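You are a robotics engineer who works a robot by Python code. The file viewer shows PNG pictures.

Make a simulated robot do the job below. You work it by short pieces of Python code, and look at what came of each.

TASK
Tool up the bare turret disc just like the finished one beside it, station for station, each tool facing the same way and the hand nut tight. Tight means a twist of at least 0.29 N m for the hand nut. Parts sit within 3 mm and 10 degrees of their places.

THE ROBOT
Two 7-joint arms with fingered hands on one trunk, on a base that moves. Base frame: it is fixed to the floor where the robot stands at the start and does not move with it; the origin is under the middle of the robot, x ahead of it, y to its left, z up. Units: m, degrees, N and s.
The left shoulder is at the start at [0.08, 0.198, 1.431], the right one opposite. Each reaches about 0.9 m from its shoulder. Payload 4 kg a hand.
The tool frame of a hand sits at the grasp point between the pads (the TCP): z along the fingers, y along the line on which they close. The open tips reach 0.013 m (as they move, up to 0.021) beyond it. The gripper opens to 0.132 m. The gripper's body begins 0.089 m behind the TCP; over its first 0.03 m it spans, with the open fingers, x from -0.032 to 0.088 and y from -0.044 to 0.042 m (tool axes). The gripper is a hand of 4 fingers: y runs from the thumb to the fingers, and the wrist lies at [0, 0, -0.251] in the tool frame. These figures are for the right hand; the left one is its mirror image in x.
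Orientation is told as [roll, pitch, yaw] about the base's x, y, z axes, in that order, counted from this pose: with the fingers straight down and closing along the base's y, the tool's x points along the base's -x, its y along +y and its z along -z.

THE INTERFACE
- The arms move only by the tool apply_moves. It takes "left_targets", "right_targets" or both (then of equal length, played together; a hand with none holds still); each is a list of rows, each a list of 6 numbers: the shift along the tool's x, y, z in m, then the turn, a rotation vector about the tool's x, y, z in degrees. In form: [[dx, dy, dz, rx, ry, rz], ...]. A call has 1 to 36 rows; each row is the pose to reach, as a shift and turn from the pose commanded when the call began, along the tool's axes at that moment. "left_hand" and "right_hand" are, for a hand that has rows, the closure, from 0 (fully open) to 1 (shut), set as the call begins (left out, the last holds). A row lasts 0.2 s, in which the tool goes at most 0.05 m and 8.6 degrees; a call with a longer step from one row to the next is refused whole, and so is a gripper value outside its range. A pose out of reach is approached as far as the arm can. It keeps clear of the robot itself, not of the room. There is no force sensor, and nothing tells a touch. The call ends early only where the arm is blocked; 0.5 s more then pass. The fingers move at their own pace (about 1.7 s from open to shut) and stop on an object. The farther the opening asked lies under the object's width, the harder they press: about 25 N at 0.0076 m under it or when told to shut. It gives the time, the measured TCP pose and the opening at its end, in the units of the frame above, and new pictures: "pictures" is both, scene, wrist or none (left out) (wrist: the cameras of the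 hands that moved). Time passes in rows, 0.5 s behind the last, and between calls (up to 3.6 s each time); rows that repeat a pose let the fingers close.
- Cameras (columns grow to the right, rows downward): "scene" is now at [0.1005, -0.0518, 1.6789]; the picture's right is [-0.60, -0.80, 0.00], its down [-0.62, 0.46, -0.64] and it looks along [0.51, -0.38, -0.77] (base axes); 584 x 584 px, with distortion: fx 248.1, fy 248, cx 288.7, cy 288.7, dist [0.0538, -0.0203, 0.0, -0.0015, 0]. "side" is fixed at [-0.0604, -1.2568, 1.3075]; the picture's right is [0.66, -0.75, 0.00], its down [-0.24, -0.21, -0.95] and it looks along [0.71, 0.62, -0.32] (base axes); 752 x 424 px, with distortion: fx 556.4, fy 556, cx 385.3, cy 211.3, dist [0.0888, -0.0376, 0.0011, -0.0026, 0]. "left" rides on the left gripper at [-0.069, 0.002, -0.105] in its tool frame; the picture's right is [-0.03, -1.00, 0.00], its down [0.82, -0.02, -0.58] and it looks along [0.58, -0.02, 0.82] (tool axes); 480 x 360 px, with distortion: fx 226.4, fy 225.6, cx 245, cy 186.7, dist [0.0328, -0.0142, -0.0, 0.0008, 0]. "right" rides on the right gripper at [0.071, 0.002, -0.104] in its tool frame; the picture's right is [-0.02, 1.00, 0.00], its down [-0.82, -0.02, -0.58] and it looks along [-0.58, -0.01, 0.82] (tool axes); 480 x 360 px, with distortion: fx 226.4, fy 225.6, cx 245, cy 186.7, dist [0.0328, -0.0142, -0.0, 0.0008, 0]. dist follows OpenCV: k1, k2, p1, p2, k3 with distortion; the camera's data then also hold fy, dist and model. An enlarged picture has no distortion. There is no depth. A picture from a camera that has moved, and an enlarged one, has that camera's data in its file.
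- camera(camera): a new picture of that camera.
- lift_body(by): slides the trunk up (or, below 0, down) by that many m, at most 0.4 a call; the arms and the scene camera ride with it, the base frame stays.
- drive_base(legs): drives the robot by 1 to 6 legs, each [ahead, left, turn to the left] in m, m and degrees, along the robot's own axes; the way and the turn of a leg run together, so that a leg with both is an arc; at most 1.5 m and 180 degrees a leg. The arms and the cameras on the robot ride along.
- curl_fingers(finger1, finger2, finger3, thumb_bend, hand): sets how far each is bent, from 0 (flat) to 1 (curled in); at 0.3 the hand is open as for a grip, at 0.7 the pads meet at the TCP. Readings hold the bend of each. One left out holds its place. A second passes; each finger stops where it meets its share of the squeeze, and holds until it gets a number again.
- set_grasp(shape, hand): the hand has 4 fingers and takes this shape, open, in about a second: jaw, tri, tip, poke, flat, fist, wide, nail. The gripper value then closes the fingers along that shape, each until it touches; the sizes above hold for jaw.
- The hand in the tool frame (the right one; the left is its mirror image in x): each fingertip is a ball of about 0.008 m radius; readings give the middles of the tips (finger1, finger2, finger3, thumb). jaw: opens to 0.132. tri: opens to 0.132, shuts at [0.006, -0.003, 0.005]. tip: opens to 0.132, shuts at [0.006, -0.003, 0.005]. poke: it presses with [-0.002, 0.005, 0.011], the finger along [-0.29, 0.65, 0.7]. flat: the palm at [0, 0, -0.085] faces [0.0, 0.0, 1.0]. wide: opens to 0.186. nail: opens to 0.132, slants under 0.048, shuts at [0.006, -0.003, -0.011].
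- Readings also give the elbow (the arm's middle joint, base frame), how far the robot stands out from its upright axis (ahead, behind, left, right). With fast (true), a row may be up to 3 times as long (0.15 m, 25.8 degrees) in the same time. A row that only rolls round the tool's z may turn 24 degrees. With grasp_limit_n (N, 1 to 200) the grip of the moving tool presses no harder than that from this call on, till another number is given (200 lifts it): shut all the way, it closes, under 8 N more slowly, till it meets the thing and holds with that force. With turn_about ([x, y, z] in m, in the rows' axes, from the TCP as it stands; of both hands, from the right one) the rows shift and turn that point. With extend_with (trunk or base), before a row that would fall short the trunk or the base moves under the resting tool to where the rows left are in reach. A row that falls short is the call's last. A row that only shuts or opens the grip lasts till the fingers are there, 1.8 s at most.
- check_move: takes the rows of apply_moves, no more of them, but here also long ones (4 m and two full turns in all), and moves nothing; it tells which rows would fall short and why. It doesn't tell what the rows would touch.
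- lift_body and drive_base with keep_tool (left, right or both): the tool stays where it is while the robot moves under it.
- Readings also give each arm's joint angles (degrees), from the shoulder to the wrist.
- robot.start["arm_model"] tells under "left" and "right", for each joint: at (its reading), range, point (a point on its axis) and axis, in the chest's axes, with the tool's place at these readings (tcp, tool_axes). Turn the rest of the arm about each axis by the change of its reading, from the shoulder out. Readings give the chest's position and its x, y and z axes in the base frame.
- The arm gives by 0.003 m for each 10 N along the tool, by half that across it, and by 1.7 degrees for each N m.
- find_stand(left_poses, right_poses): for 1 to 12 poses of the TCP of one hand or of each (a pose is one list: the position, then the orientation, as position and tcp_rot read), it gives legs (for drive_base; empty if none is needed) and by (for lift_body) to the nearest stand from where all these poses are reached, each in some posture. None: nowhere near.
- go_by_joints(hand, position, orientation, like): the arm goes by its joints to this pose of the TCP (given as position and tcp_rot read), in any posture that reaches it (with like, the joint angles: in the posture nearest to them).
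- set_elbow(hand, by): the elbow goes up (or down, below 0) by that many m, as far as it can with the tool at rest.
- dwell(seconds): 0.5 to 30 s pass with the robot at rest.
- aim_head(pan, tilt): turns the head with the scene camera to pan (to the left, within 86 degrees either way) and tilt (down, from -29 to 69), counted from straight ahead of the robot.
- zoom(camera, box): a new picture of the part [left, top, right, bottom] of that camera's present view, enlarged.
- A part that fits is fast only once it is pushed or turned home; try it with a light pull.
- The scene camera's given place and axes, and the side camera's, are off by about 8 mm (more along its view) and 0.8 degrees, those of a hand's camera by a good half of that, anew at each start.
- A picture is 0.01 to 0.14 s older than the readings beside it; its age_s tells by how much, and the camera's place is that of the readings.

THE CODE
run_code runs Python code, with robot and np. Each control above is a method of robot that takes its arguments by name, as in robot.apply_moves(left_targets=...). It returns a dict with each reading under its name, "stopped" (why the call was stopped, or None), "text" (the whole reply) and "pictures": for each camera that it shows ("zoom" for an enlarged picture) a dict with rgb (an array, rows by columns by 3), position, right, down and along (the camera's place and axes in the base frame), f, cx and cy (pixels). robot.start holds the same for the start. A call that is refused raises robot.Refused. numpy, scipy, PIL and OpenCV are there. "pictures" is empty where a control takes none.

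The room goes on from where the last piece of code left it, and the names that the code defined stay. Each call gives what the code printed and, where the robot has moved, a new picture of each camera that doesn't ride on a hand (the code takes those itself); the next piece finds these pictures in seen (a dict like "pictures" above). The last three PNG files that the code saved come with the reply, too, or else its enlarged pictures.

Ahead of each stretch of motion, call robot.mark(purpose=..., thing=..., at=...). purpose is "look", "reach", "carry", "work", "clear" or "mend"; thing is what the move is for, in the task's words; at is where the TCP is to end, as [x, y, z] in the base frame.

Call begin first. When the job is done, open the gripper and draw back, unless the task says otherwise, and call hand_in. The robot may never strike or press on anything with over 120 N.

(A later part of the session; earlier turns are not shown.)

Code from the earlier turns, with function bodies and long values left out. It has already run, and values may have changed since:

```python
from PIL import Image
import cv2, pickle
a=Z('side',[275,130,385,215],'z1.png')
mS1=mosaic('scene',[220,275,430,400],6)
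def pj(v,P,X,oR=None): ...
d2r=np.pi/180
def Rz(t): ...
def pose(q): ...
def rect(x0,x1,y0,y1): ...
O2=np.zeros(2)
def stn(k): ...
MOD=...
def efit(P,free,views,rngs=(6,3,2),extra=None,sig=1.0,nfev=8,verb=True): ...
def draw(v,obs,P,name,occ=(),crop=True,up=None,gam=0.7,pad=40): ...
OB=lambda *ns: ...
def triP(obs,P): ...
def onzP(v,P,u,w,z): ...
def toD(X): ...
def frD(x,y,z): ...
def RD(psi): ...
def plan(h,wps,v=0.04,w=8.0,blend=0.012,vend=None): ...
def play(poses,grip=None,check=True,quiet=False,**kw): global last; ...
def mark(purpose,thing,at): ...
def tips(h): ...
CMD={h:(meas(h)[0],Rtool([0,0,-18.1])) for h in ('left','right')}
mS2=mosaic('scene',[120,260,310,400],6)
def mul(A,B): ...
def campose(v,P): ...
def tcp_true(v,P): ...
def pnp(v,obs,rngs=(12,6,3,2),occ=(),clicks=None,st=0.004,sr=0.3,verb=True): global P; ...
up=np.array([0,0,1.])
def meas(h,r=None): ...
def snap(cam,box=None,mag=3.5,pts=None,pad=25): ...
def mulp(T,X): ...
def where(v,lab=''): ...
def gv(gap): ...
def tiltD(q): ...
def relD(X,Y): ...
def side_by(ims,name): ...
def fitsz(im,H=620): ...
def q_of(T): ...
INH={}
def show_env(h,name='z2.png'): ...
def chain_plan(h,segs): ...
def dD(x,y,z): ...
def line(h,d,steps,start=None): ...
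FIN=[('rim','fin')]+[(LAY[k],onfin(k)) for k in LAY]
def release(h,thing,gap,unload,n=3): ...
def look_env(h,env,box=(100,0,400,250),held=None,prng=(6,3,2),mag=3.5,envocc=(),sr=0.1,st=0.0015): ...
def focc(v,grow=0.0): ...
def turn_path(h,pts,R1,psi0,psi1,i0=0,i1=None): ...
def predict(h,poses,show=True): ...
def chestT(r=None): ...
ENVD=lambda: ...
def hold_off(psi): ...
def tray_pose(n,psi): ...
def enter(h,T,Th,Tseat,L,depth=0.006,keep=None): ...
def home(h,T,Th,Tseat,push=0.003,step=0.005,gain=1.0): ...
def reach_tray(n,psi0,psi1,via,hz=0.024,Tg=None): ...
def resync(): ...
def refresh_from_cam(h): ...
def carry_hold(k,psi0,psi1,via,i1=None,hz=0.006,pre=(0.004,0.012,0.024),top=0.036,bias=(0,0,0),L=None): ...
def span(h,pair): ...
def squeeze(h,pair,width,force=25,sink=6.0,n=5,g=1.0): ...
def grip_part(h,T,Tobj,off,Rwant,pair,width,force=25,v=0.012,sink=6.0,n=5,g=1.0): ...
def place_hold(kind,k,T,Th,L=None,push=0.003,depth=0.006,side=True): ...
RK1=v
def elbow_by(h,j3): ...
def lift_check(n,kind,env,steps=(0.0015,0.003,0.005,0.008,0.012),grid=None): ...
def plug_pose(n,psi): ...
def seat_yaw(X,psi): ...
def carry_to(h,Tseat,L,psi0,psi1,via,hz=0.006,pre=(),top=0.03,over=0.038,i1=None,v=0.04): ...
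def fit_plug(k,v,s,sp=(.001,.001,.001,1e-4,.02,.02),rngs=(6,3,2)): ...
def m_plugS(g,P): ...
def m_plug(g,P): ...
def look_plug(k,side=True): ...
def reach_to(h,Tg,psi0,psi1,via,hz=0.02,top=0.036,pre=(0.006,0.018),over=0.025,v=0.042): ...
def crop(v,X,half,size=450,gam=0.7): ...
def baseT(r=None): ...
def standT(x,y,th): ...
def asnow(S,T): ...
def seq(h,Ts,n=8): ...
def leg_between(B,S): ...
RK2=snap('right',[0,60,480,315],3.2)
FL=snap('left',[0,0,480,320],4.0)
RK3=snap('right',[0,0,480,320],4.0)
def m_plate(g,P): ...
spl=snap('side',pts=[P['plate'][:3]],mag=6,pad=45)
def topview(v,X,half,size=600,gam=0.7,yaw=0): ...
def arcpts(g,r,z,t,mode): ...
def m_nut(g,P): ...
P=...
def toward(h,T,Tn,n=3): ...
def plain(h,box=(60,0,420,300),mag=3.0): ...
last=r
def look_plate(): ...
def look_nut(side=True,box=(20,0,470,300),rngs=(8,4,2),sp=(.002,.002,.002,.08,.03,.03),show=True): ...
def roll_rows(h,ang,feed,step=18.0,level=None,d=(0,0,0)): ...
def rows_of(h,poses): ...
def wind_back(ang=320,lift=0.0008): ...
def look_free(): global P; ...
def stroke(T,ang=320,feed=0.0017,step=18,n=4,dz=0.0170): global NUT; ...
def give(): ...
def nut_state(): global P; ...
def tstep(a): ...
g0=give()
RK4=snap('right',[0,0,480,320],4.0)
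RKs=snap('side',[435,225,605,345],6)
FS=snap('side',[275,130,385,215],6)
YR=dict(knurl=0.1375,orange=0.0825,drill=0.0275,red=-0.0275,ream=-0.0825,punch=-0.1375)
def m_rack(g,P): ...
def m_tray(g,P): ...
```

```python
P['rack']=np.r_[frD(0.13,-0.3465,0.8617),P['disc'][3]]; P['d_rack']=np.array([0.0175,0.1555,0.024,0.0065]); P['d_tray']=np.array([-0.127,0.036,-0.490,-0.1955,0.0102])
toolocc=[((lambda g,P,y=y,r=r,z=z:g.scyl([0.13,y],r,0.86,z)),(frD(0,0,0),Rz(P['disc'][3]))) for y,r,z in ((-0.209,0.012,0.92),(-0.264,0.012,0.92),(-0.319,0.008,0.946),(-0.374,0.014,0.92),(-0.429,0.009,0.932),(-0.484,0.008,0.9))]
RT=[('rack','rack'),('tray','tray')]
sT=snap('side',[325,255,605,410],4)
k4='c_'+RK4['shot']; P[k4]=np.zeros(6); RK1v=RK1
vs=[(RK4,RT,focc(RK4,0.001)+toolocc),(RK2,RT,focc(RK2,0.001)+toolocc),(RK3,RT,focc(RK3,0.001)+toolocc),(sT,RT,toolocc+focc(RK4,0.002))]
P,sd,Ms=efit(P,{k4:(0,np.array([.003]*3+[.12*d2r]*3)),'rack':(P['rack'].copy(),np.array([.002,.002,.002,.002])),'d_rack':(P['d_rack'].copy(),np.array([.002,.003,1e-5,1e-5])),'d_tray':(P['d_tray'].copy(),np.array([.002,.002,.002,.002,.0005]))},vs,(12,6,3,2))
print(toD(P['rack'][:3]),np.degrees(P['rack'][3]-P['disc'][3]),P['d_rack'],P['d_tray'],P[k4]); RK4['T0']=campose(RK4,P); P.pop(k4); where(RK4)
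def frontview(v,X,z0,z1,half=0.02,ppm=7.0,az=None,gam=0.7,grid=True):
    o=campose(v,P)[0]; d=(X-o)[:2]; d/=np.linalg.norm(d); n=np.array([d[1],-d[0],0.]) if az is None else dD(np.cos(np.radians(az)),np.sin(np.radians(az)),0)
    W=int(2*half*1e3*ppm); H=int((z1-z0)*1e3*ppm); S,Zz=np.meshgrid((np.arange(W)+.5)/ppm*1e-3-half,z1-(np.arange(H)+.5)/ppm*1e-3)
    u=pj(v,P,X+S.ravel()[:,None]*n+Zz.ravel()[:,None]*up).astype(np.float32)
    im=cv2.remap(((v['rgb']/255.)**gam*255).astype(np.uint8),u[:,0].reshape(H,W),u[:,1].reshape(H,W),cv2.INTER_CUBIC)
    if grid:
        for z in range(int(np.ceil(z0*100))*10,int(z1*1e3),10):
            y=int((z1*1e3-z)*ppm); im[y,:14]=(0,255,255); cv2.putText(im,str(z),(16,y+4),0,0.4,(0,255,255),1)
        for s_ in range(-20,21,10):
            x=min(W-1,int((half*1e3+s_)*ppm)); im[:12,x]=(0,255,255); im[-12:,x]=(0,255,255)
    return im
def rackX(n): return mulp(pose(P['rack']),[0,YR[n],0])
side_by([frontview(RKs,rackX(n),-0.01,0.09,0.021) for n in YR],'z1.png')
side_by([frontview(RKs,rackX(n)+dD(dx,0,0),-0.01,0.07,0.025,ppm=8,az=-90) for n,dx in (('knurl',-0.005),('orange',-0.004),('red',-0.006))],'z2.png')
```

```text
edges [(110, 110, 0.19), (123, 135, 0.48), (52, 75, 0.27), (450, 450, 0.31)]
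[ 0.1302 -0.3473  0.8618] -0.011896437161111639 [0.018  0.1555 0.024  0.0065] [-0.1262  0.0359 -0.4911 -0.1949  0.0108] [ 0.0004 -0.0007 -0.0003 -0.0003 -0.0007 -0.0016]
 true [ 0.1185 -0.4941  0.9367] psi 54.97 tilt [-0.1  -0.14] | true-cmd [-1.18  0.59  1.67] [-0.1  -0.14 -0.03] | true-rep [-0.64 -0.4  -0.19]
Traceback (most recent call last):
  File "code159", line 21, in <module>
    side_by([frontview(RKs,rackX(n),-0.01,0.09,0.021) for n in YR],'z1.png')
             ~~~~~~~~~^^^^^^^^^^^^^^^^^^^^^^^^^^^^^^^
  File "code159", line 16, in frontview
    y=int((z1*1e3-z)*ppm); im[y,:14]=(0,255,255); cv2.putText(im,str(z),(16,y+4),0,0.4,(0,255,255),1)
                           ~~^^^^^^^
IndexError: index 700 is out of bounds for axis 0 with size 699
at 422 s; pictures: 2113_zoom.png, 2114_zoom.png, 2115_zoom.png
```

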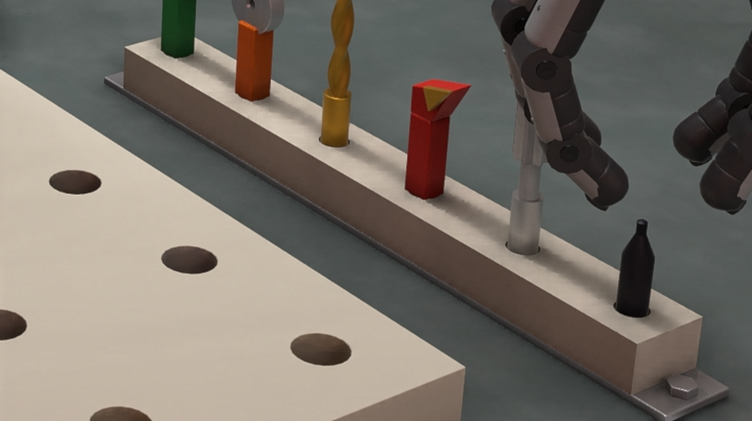

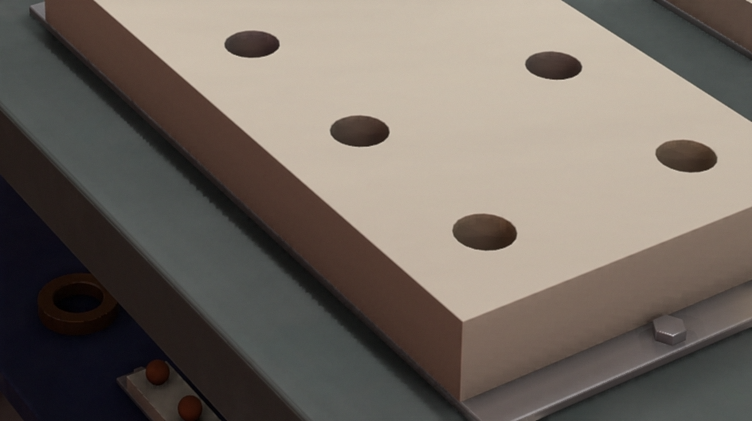

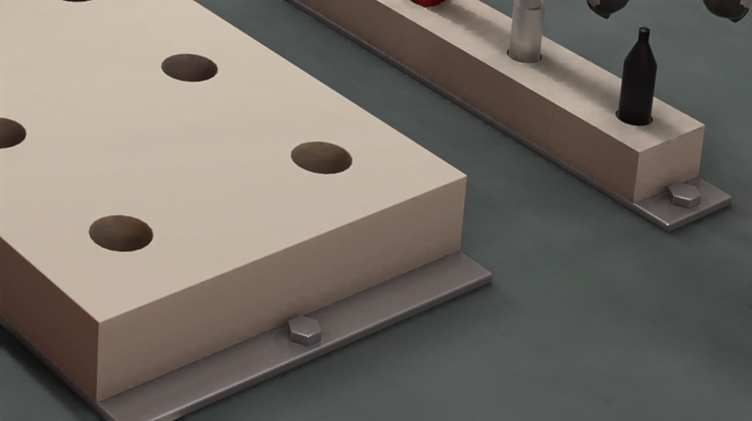

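```python
def frontview(v,X,z0,z1,half=0.02,ppm=7.0,az=None,gam=0.7,grid=True):
    o=campose(v,P)[0]; d=(X-o)[:2]; d/=np.linalg.norm(d); n=np.array([d[1],-d[0],0.]) if az is None else dD(np.cos(np.radians(az)),np.sin(np.radians(az)),0)
    W=int(round(2*half*1e3*ppm)); H=int(round((z1-z0)*1e3*ppm)); S,Zz=np.meshgrid((np.arange(W)+.5)/ppm*1e-3-half,z1-(np.arange(H)+.5)/ppm*1e-3)
    u=pj(v,P,X+S.ravel()[:,None]*n+Zz.ravel()[:,None]*up).astype(np.float32)
    im=cv2.remap(((v['rgb']/255.)**gam*255).astype(np.uint8),u[:,0].reshape(H,W),u[:,1].reshape(H,W),cv2.INTER_CUBIC)
    if grid:
        for z in range(int(np.ceil(z0*100))*10,int(z1*1e3),10):
            y=min(H-1,int((z1*1e3-z)*ppm)); im[y,:14]=(0,255,255); cv2.putText(im,str(z),(16,y+4),0,0.4,(0,255,255),1)
        for s_ in range(-20,21,10):
            x=int(np.clip((half*1e3+s_)*ppm,0,W-1)); im[:12,x]=(0,255,255); im[-12:,x]=(0,255,255)
    return im
side_by([frontview(spl if n=='ream' else RKs,rackX(n),-0.01,0.09,0.021) for n in YR],'z1.png')
side_by([frontview(RKs,rackX(n)+dD(dx,0,0),-0.01,0.07,0.025,ppm=8,az=-90) for n,dx in (('knurl',-0.005),('orange',-0.004),('red',-0.006))],'z2.png')
```

```text
at 422 s; pictures: z1.png, z2.png
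```

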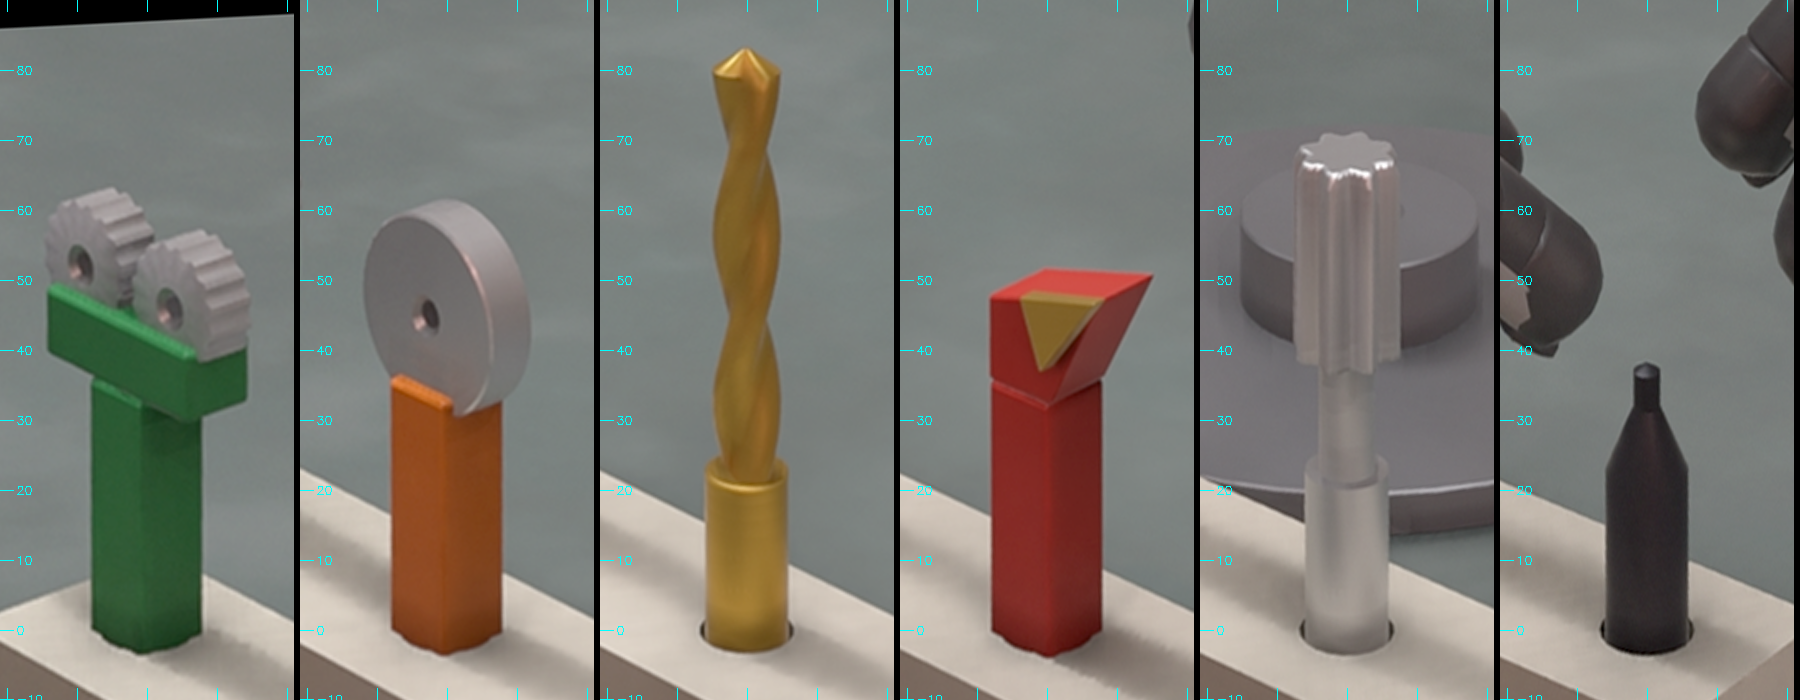

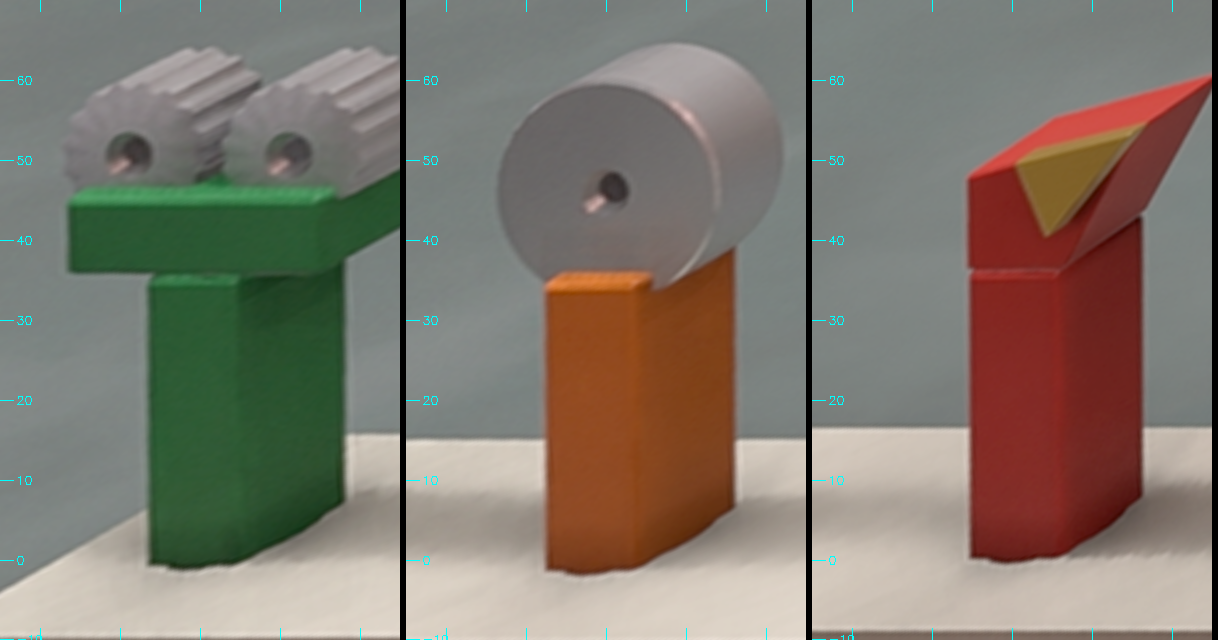

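```python
P['d_sh']=np.array([0.0059,0.0059,0.022])   # square half, round radius, depth below the mouth
P['d_punch']=np.array([.0235,.0018,.0325,.037]); P['d_ream']=np.array([.023,.004,.040,.0073,.068]); P['d_drill']=np.array([.023,.0048,.080,.083])
P['d_red']=np.array([.036,.016,.054,.048,.0058]); P['d_orange']=np.array([.036,.0135,.046,.0035]); P['d_knurl']=np.array([.036,.016,.005,.046,.008,.010,.051,.004])
def sq_shank(g,P,z1):
    a,_,L=P['d_sh']; rc=0.0007; C=np.array(rect(-a+rc,a-rc,-a+rc,a-rc)); d=g.e[:2]/np.linalg.norm(g.e[:2])
    ang=[np.cross(np.r_[-d,0],np.r_[c-g.e[:2],0])[2]/np.linalg.norm(c-g.e[:2]) for c in C]; out=np.abs(g.e[:2]).max()>a*1.2
    for sg,i in ((1,int(np.argmax(ang))),(-1,int(np.argmin(ang)))):
        t=C[i]-g.e[:2]; t/=np.linalg.norm(t); c=C[i]+sg*rc*np.array([-t[1],t[0]]); g.seg([*c,-L-0.001],[*c,z1+0.002],26,out)
    pl=np.array(rect(-a,a,-a,a))
    for i,fr in ((0,g.e[1]<-a),(1,g.e[0]>a),(2,g.e[1]>a),(3,g.e[0]<-a)): g.seg([*pl[i],-L+0.0004],[*pl[(i+1)%4],-L+0.0004],5,fr)
    g.solid(rect(-a+.0004,a-.0004,-a+.0004,a-.0004),-L,z1)
def rd_shank(g,P,z1):
    _,r,L=P['d_sh']; g.sil(O2,-L-0.002,z1+0.002,r,n=24); g.circ([0,0,-L+0.0003],r-0.0003,24,'front'); g.scyl(O2,r-0.0002,-L,z1)
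def vwheel(g,c,R,ht,n=40):
    t=(np.arange(n)+.5)*2*np.pi/n; N=np.stack([np.cos(t),0*t,np.sin(t)],1); Tn=np.stack([-np.sin(t),0*t,np.cos(t)],1)
    for sy in (1,-1):
        X=np.array(c)+R*N+[0,sy*ht,0]; fr=((g.e-X)*N).sum(1)/np.linalg.norm(g.e-X,axis=1); g.add(X,Tn,(fr>0.05)|(sy*(g.e[1]-sy*ht)>0))
    e=g.e-np.array(c); D=np.hypot(e[0],e[2]); a0=np.arctan2(e[2],e[0]); da=np.arccos(R/D)
    for sg in (1,-1):
        p=np.array(c)+R*np.array([np.cos(a0+sg*da),0,np.sin(a0+sg*da)]); g.seg(p-[0,ht,0],p+[0,ht,0],4)
    t=np.arange(16)*np.pi/8; Nn=np.vstack([np.stack([np.cos(t),0*t,np.sin(t)],1),[0,1,0],[0,-1,0]]); g.sol.append((Nn,Nn@np.array(c)+np.r_[np.full(16,R-0.0002),ht,ht]))
def vprism(g,prof,ht,n=6):
    prof=np.array(prof,float); m=len(prof); E=np.roll(prof,-1,0)-prof; N=np.stack([E[:,1],-E[:,0]],1); N/=np.linalg.norm(N,axis=1)[:,None]; fr=((g.e[[0,2]]-prof)*N).sum(1)>0
    for i in range(m):
        j=(i+1)%m
        for sy in (1,-1): g.seg([prof[i,0],sy*ht,prof[i,1]],[prof[j,0],sy*ht,prof[j,1]],n,fr[i] or sy*g.e[1]>ht)
        g.seg([prof[i,0],-ht,prof[i,1]],[prof[i,0],ht,prof[i,1]],n,fr[i] or fr[i-1])
    g.sol.append((np.vstack([np.stack([N[:,0],0*N[:,0],N[:,1]],1),[0,1,0],[0,-1,0]]),np.r_[(N*prof).sum(1),ht,ht]))
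def m_punch(g,P):
    z1,r2,z2,z3=P['d_punch']; r=P['d_sh'][1]; rd_shank(g,P,z1-0.002); g.sil(O2,z1,z2,r,r2,6); g.sil(O2,z2,z3,r2,n=4); g.circ([0,0,z3],r2,12,'back'); g.scyl(O2,r2*.9,z1,z3); g.scyl(O2,.004,0,z1+.003)
def m_ream(g,P):
    z1,rn,z2,R,z3=P['d_ream']; r=P['d_sh'][1]; rd_shank(g,P,z1-0.002); g.circ([0,0,z1],r-.0002,24); g.sil(O2,z1,z2,rn,n=6); g.sil(O2,z2,z3,R,n=12); g.circ([0,0,z3-.0005],R-.0005,24,'back'); g.scyl(O2,rn-.0002,z1,z2); g.scyl(O2,R-.0008,z2,z3-.001)
def m_drill(g,P):
    z1,r2,z2,z3=P['d_drill']; r=P['d_sh'][1]; rd_shank(g,P,z1-0.002); g.circ([0,0,z1],r-.0002,24); g.sil(O2,z2,z3,r2*.95,0.0002,4); g.scyl(O2,r2*.8,z1,z2)
def m_red(g,P):
    z1,u,zn,zb,ht=P['d_red']; a=P['d_sh'][0]; sq_shank(g,P,z1-0.002); vprism(g,[(-a,z1),(a,z1),(a,zb),(-u,zn)],ht)
def m_orange(g,P):
    z1,R,zc,ht=P['d_orange']; sq_shank(g,P,z1-0.002); vwheel(g,[0,0,zc],R,ht)
def m_knurl(g,P):
    z1,l,w,z2,R,xc,zc,ht=P['d_knurl']; sq_shank(g,P,z1-0.003); vprism(g,[(-l,z1),(l,z1),(l,z2),(-l,z2)],w)
    for s_ in (1,-1): vwheel(g,[s_*xc,0,zc],R,ht,24)
TOOLS=['knurl','orange','drill','red','ream','punch']; STN=dict(knurl=4,orange=7,drill=5,red=1,ream=6,punch=2)
for n in TOOLS: MOD[n]=globals()['m_'+n]; P['T'+n]=np.r_[rackX(n),P['disc'][3]+np.pi/2,0,0]
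def RK(*ns): return [(n,'T'+n) for n in ns]
RO=[('rack','rack')]
vs=[(RKs,RK('knurl','orange','drill','red','punch'),RO+focc(RK4,0.002)),(spl,RK('red','ream','punch'),RO),(RK4,RK('ream','punch','red'),RO+focc(RK4,0.0)),(RK3,RK('red','drill'),RO+focc(RK3,0.001)),(RK2,RK('red','drill'),RO+focc(RK2,0.001))]
fr={'d_'+n:(P['d_'+n].copy(),0.001) for n in TOOLS}; fr['d_sh']=(P['d_sh'].copy(),np.array([.0003,.0003,1e-6]))
for n in TOOLS: fr['T'+n]=(P['T'+n].copy(),np.array([.0004,.0004,.00005,.01,.006,.006]))
P,sd,Ms=efit(P,fr,vs,(5,3,2),nfev=6)
for n in TOOLS: print(n,(P['d_'+n]*1e3).round(1),relD(P['T'+n][:3],rackX(n)),round(np.degrees(P['T'+n][3]-P['disc'][3]),1),tiltD(P['T'+n]))
print(P['d_sh'])
draw(RKs,RK(*TOOLS),P,'z1.png',occ=RO,up=1.8)
side_by([fitsz(draw(w[0],w[1],P,None,occ=w[2]),600) for w in vs[2:]],'z2.png')
```

```text
edges [(406, 421, 0.23), (212, 227, 0.33), (75, 82, 0.28), (103, 112, 0.38), (60, 66, 1.11)]
knurl [36.2 15.5  5.7 45.1  8.6 10.  50.3  3.6] [-0.08 -0.05 -0.  ] 89.9 [ 0.  -0.1]
orange [36.  13.7 45.8  4. ] [-0.05  0.03 -0.  ] 89.5 [0.04 0.  ]
drill [23.3  4.7 79.8 83.4] [-0.44 -0.56  0.  ] 90.0 [-0.07  0.12]
red [36.7 15.6 54.2 48.2  6.1] [-0.67 -0.53  0.  ] 91.0 [0.37 0.31]
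ream [23.   4.1 40.   7.6 68. ] [ 0.01  0.05 -0.  ] 90.0 [0.07 0.09]
punch [22.6  1.9 32.1 37. ] [ 0.11  0.06 -0.  ] 90.0 [-0.07 -0.03]
[0.0058 0.0059 0.022 ]
at 422 s; pictures: z1.png, z2.png
```

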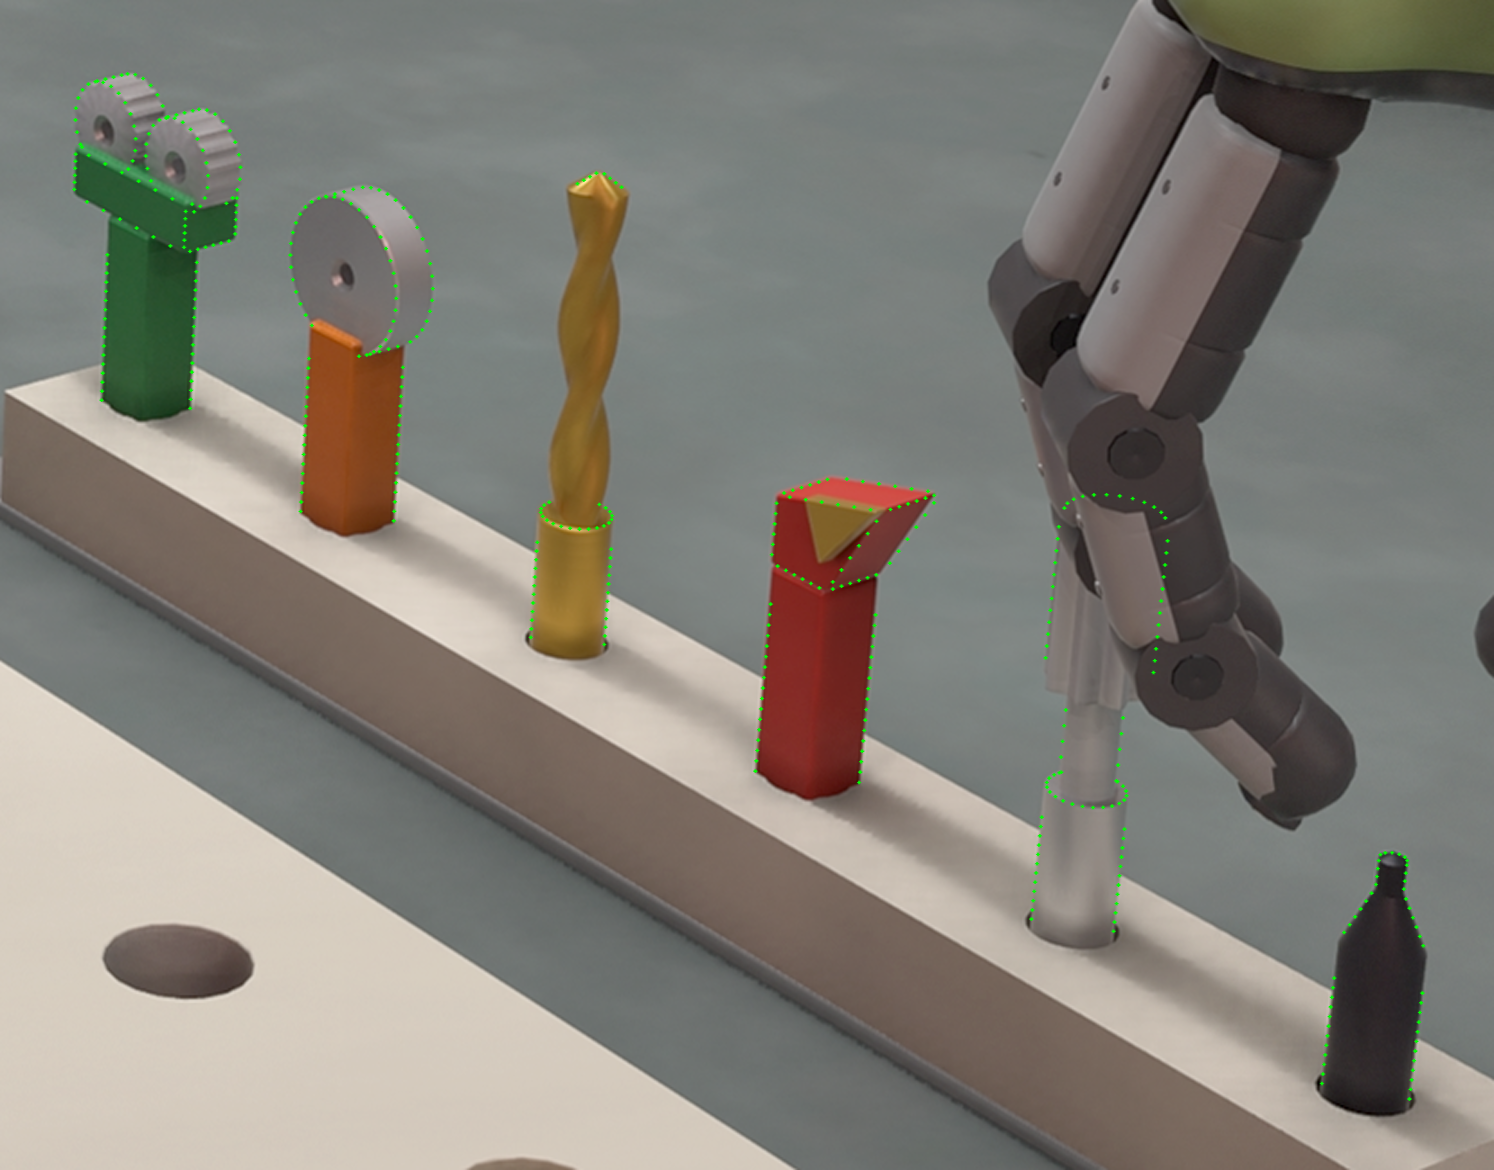

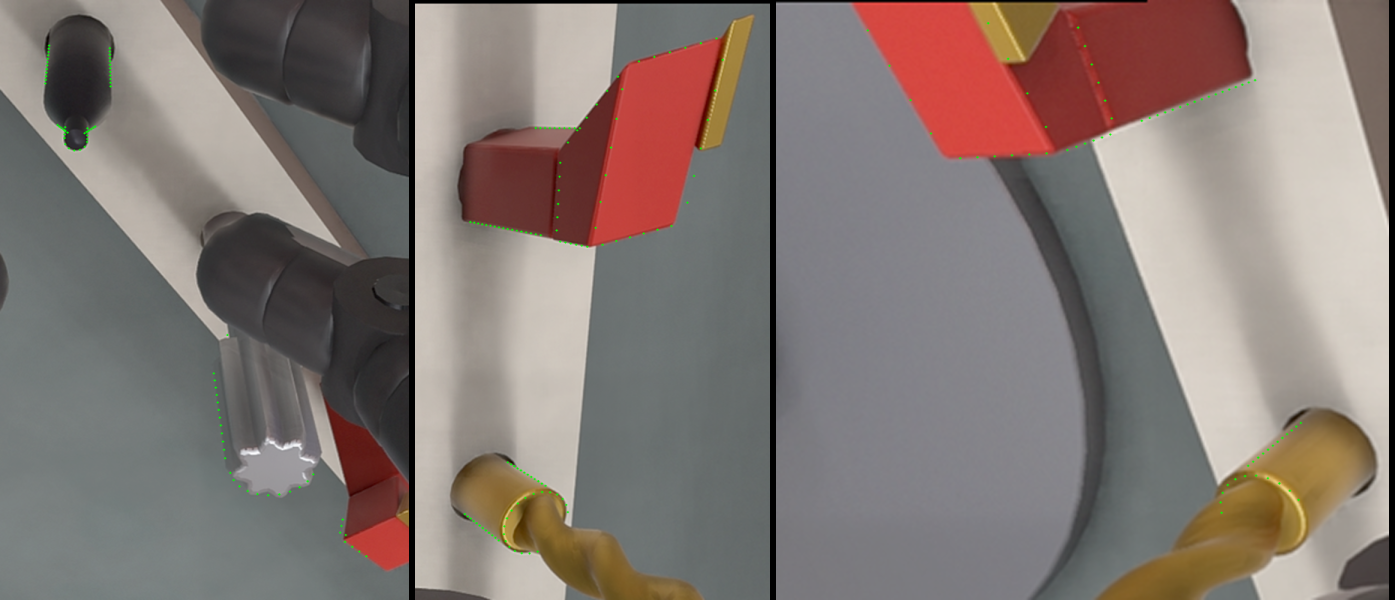

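```python
for n in TOOLS: P['T'+n]=np.r_[rackX(n),P['disc'][3]+np.pi/2,0,0]
P['d_red']=np.array([.0362,.0157,.0541,.048,.0059]); P['d_sh']=np.array([.00585,.0059,.022])
HH=P['d_hold'][3]
def mouthT(k,base='disc'):
    c=P[base]; a=c[3]+stn(k); return (np.r_[c[:2],P['disc'][2]]+0.088*np.array([np.cos(a),np.sin(a),0])+HH*up,Rz(a+np.pi))
for n in TOOLS: P['F'+n]=q_of(mouthT(STN[n],'fin'))
FT=[(n,'F'+n) for n in TOOLS]; fo=FIN+[('nut','fnut')]
print(a['cam'],a['rgb'].shape,mS1['rgb'].shape,mS2['rgb'].shape)
vs=[(a,FT,fo),(FL,FT,fo+focc(FL,0.002))]
P,sd,Ms=efit(P,{'F'+n:(P['F'+n].copy(),np.array([.0003,.0003,.002,.15,.003,.003])) for n in TOOLS},vs,(6,3,2),nfev=6)
for n in TOOLS: m=q_of(mouthT(STN[n],'fin')); print(n,relD(P['F'+n][:3],m[:3]),'yaw vs holder %.1f'%np.degrees(P['F'+n][3]-m[3]),'sd %.1f'%np.degrees(sd['F'+n][3]))
draw(a,FT,P,'z1.png',occ=fo,up=2.5); draw(FL,FT,P,'z2.png',occ=fo+focc(FL,0.002),up=1.5);
```

```text
side (421, 752, 3) (755, 1256, 3) (842, 1135, 3)
edges [(445, 475, 0.29), (322, 339, 0.58)]
knurl [ 0.11  0.3  -1.84] yaw vs holder -0.1 sd 0.3
orange [-0.01  0.16 -2.1 ] yaw vs holder 0.0 sd 0.3
drill [ 0.18 -0.09 -2.49] yaw vs holder 0.0 sd 8.6
red [-0.02 -0.   -2.03] yaw vs holder -0.5 sd 1.3
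ream [ 0.15  0.11 -1.71] yaw vs holder -0.2 sd 8.5
punch [-0.02  0.01 -0.62] yaw vs holder -0.0 sd 8.6
at 422 s; pictures: z1.png, z2.png
```

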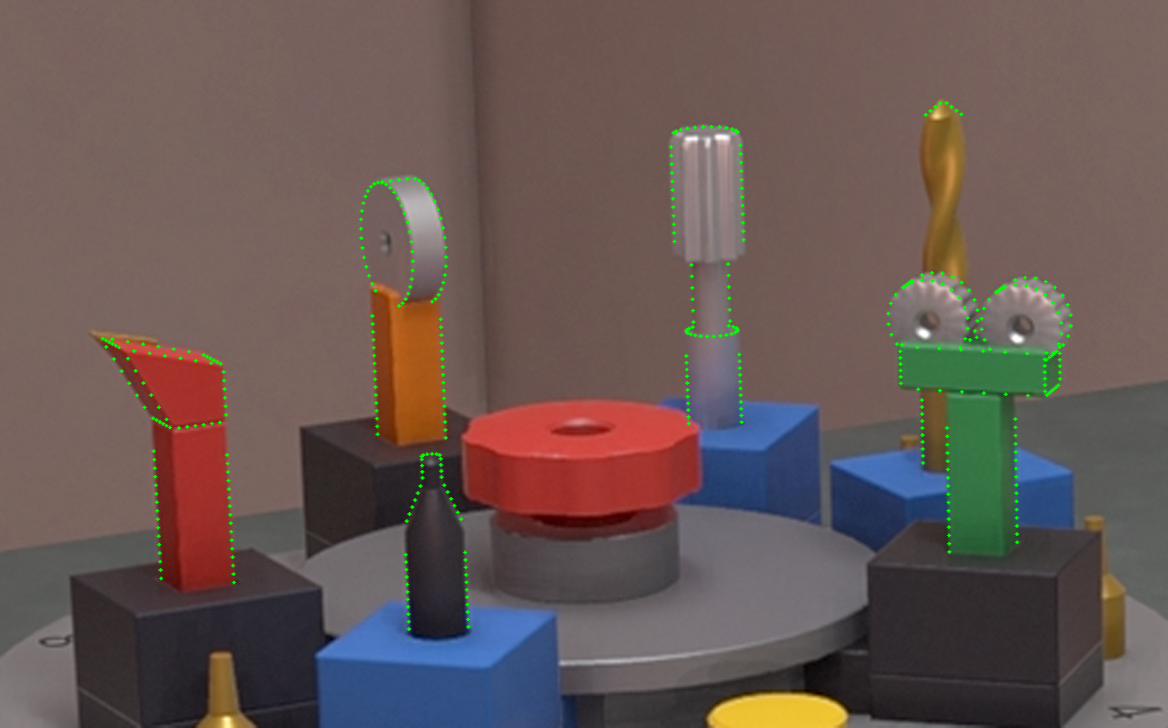

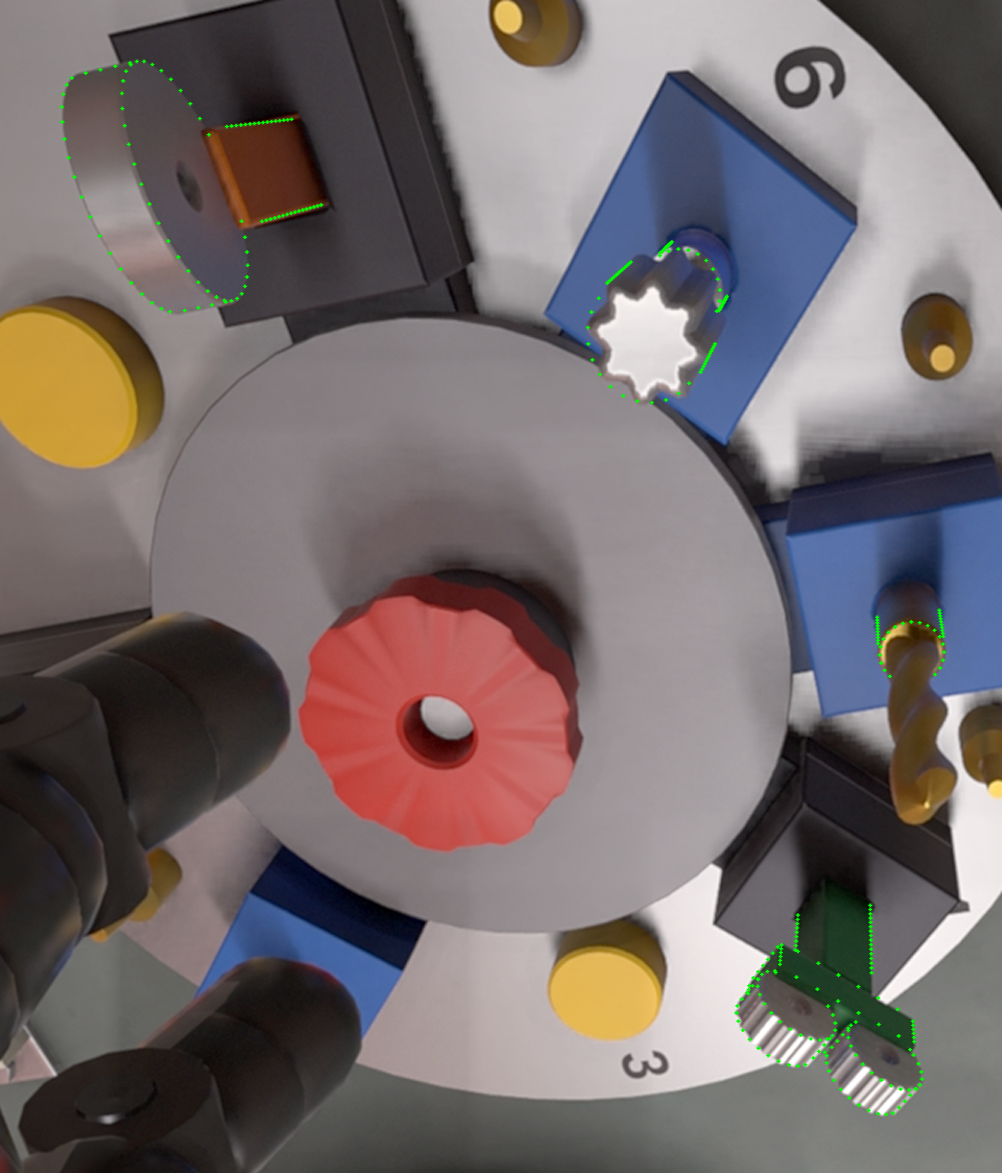

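```python
GZT=dict(punch=0.016,ream=0.017,drill=0.017,red=0.025,orange=0.025,knurl=0.024); LT=0.022
def tool_off(n,pair): return np.array([0.018 if pair=='near' else -0.018,0,0.005+GZT[n]])
def tool_grip(n,psi,pair): R=RD(psi); return (P['T'+n][:3]-R@tool_off(n,pair),R)
LEFTIN=list(TOOLS); DONE=[]
def ENVR(skip=()): return RT+RK(*[n for n in LEFTIN if n not in skip])
Tg=tool_grip('punch',55,'far'); TR=tcp_true(RK4,P); CMD['right']=(TR[0],CMD['right'][1])
pr=plan('right',[(Tg[0]+0.03*up,Tg[1]),(Tg[0]+0.010*up,Tg[1])],v=0.012,blend=0.004)
p0,R0=CMD['left']; PARK=frD(-0.085,0.29,1.045)
wl=turn_path('left',[p0+0.03*up,frD(-0.03,0.1,1.02),PARK],RD(122),67,122,0,2)
pl=chain_plan('left',[line('left',up,(0.006,0.016)),(wl,dict(v=0.04,blend=0.012))]); predict('left',pl); predict('right',pr+[Tg])
pr=[CMD['right']]*(len(pl)-len(pr))+pr
print(robot.check_move(right_targets=rows_of('right',[Tg]))['text'].split('\n')[0])
mark('reach','centre punch tool',Tg[0])
play({'left':pl,'right':pr},{'left':gv(0.095)})
v,T=look_env('right',ENVR(),(60,0,480,300),mag=3.0,st=0.002,sr=0.1); show_env('right','z1.png'); print('to grip',relD(Tg[0],T[0]))
LW=snap('left',[60,60,420,320],4.0); pnp(LW,ENVD(),rngs=(12,6,3,2),occ=focc(LW,0.002),st=0.003,sr=0.15); where(LW); LFIX=LW['T0']; draw(LW,ENVD(),P,'z2.png',occ=focc(LW),crop=False);
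```

```text
predict end [ 28. -28.  81.  60. 118. 150. -59.] min x3 -0.005 j7 -59.0 -53.0 j6 150.0
predict end [  23.   48.    5.   23.   27.  -90. -141.] min x3 0.171 j7 -141.0 -134.0 j6 106.0
every row is in reach
t 425.8 left at [-0.082   0.2916  1.0458] err mm [3.  1.6 0.8] deg [-0.2  0.   0.1] gap 0.094 j [28.4, -27.4, 80.0, 61.3, 118.0, 150.5, -58.8] trunk 1.4326  
t 425.8 right at [ 0.1187 -0.5     0.8925] err mm [-1.1 -0.5 -0.3] deg [-0.1 -0.1 -0.2] gap 0.0251 j [23.0, 45.9, 7.7, 24.6, 27.9, -93.2, -139.5] trunk 1.4326  
edges [(162, 162, 0.28)]
R204 shift [-0.01  0.   -0.02] deg [-0.   -0.01 -0.02] sd [0.15 0.19 0.12]
 true [ 0.1191 -0.4999  0.8908] psi 54.95 tilt [-0.05 -0.13] | true-cmd [-0.66 -0.33 -1.98] [-0.05 -0.13 -0.05] | true-rep [ 0.25 -0.5  -0.36]
to grip [ 0.66  0.33 -8.02]
edges [(971, 986, 0.44)]
L205 shift mm [-0.4  -0.67 -0.58] deg [-0.12  0.16  0.01] sd [0.3  0.19 0.22] [0.03 0.04 0.02]
 true [-0.0822  0.292   1.0449] psi 122.20 tilt [-0.2  -0.17] | true-cmd [ 2.82  1.96 -0.07] [-0.2  -0.17  0.2 ] | true-rep [ 0.03 -0.67 -0.44]
at 426 s; pictures: scene, side, z1.png, z2.png
```

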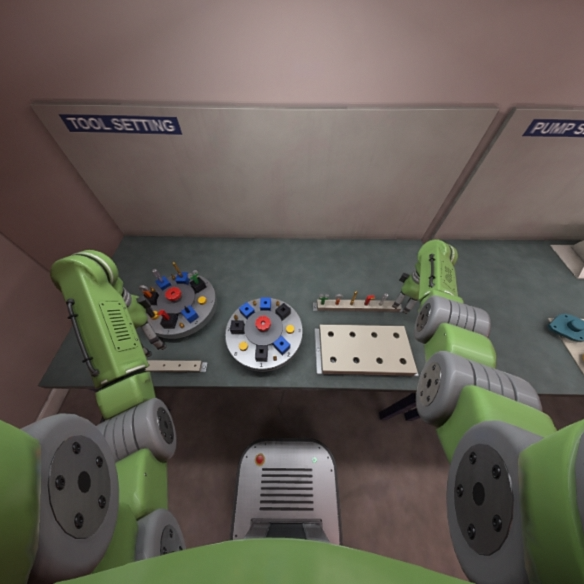

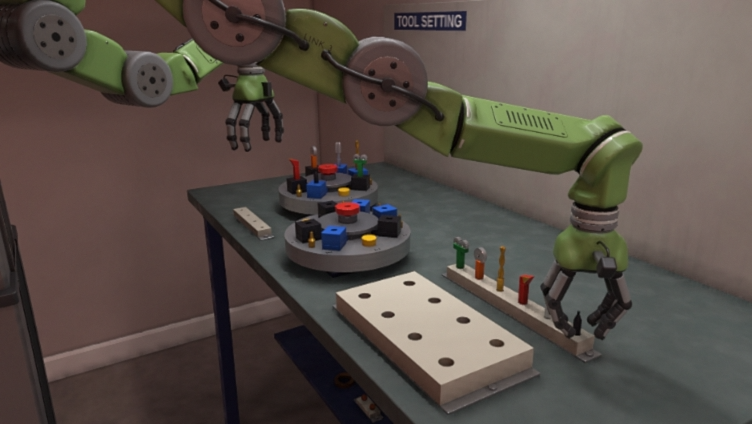

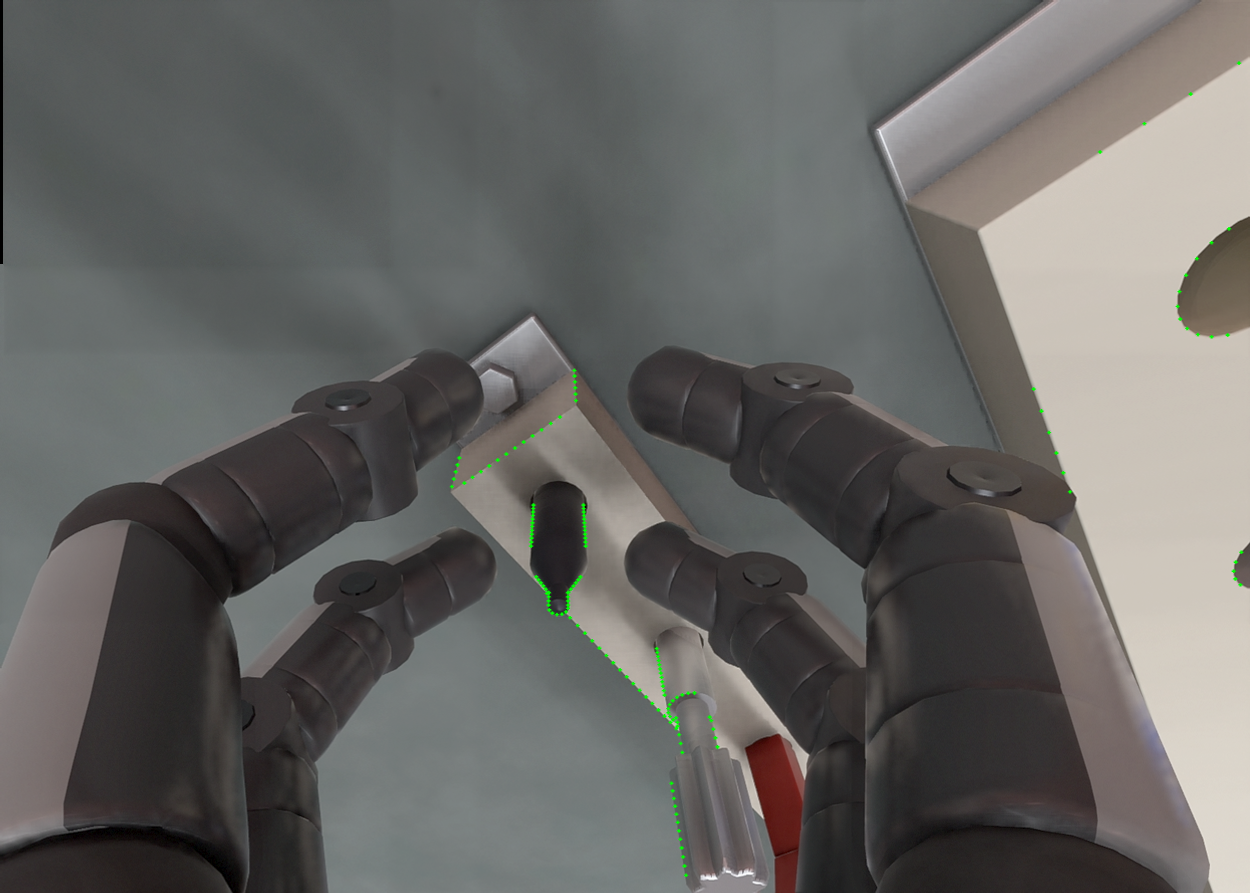

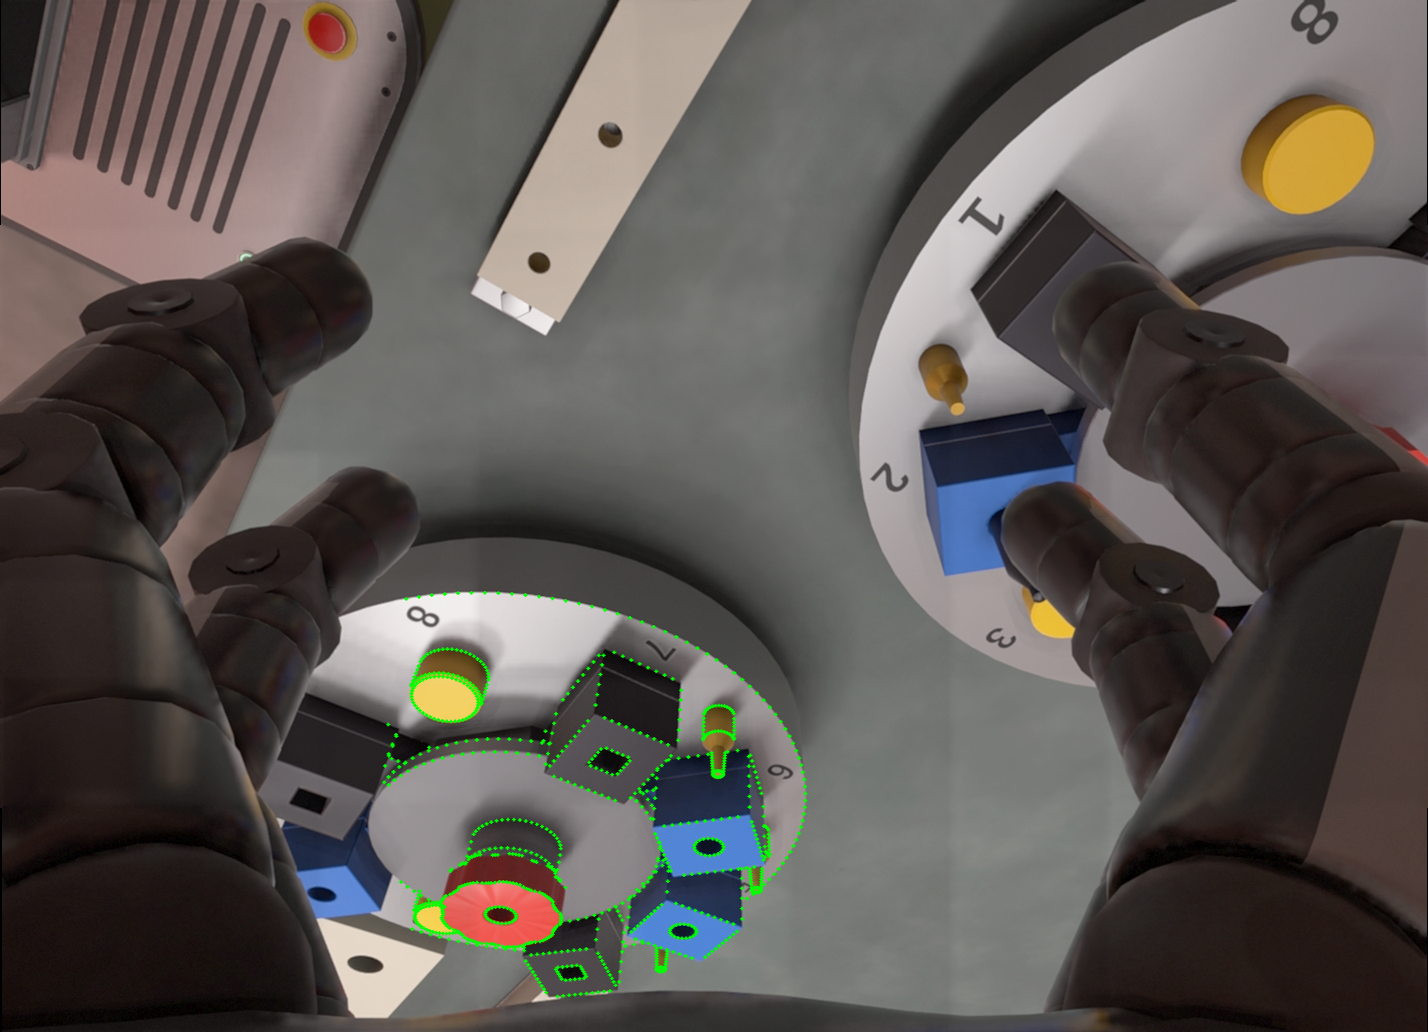

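```python
def pick_tool(n,psi,pair,T,force=14):
    grip_part('right',T,pose(P['T'+n]),tool_off(n,pair),RD(psi),pair,11.8,force=force,v=0.008,sink=2.0,n=3); LEFTIN.remove(n)
    mark('carry',NAME[n],mouthT(STN[n])[0]+0.02*up)
    play({'right':line('right',up,(0.002,0.006,0.012,0.019,0.026,0.031))},check=False); tips('right')
NAME=dict(punch='centre punch tool',ream='reamer tool',drill='drill tool',red='red turning tool',orange='orange wheel tool',knurl='green knurling tool')
pick_tool('punch',55,'far',T)
v,T=look_env('right',ENVR(),(60,0,480,300),held='punch',mag=3.0,st=0.002,sr=0.1)
s=snap('side',pts=[rackX('punch')+0.03*up],mag=6,pad=30)
P['held']=q_of(mul(T,INH['right'])); Hn=[('punch','held')]; oc=focc(v,-0.0005)+RO
P,sd,Ms=efit(P,{'held':(P['held'].copy(),np.array([.001,.001,.001,1e-4,.03,.03])),'d_sh':(P['d_sh'].copy(),np.array([1e-6,1e-6,.003]))},[(v,Hn,oc),(s,Hn,oc)],(12,6,3,2))
print(P['d_sh'],tiltD(P['held']),relD(P['held'][:3],rackX('punch')))
side_by([fitsz(draw(w,Hn,P,None,occ=oc,pad=70)) for w in (v,s)],'z1.png')
```

```text
t 426.9 right at [ 0.1217 -0.5004  0.8851] err mm [ 1.2 -1.2  0.4] deg [-0.2 -0.1 -0.1] gap 0.0251 j [22.9, 50.1, 2.9, 22.0, 26.3, -89.2, -141.1] trunk 1.4326  
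t 428.7 right at [ 0.1213 -0.5005  0.8842] err mm [ 1.5 -1.   1.4] deg [-0.   0.1 -0.1] gap 0.0004 j [22.8, 50.2, 2.8, 22.0, 26.2, -89.1, -141.1] trunk 1.4326  
jaw [0.7, 0.69, 0.68, 0.7] [[17.8, 6.2, 5.1], [-18.0, 9.0, 4.1], [-17.8, -11.5, 3.8], [18.2, -3.5, 4.4]]
span 4.5 of 11.8
t 430.3 right at [ 0.1214 -0.4985  0.9156] err mm [1.6 1.  1.8] deg [-0.2 -0.1 -0.3] gap 0.0004 j [22.8, 41.1, 14.9, 27.3, 30.7, -99.9, -136.5] trunk 1.4326  
jaw [0.7, 0.69, 0.68, 0.7] [[17.8, 6.2, 5.1], [-18.0, 9.0, 4.1], [-17.8, -11.5, 3.8], [18.2, -3.5, 4.4]]
edges [(87, 88, 0.21)]
R206 shift [-0.19 -0.01 -0.26] deg [-0.07 -0.05 -0.03] sd [0.17 0.26 0.22]
 true [ 0.12   -0.4983  0.914 ] psi 54.93 tilt [-0.13 -0.16] | true-cmd [0.22 1.27 0.27] [-0.13 -0.16 -0.07] | true-rep [ 0.65 -0.02 -1.55]
edges [(68, 68, 0.29), (45, 47, 0.37)]
[0.0059 0.0059 0.0216] [3.17 1.36] [-0.56 -0.31 33.29]
at 430 s; pictures: scene, side, z1.png
```

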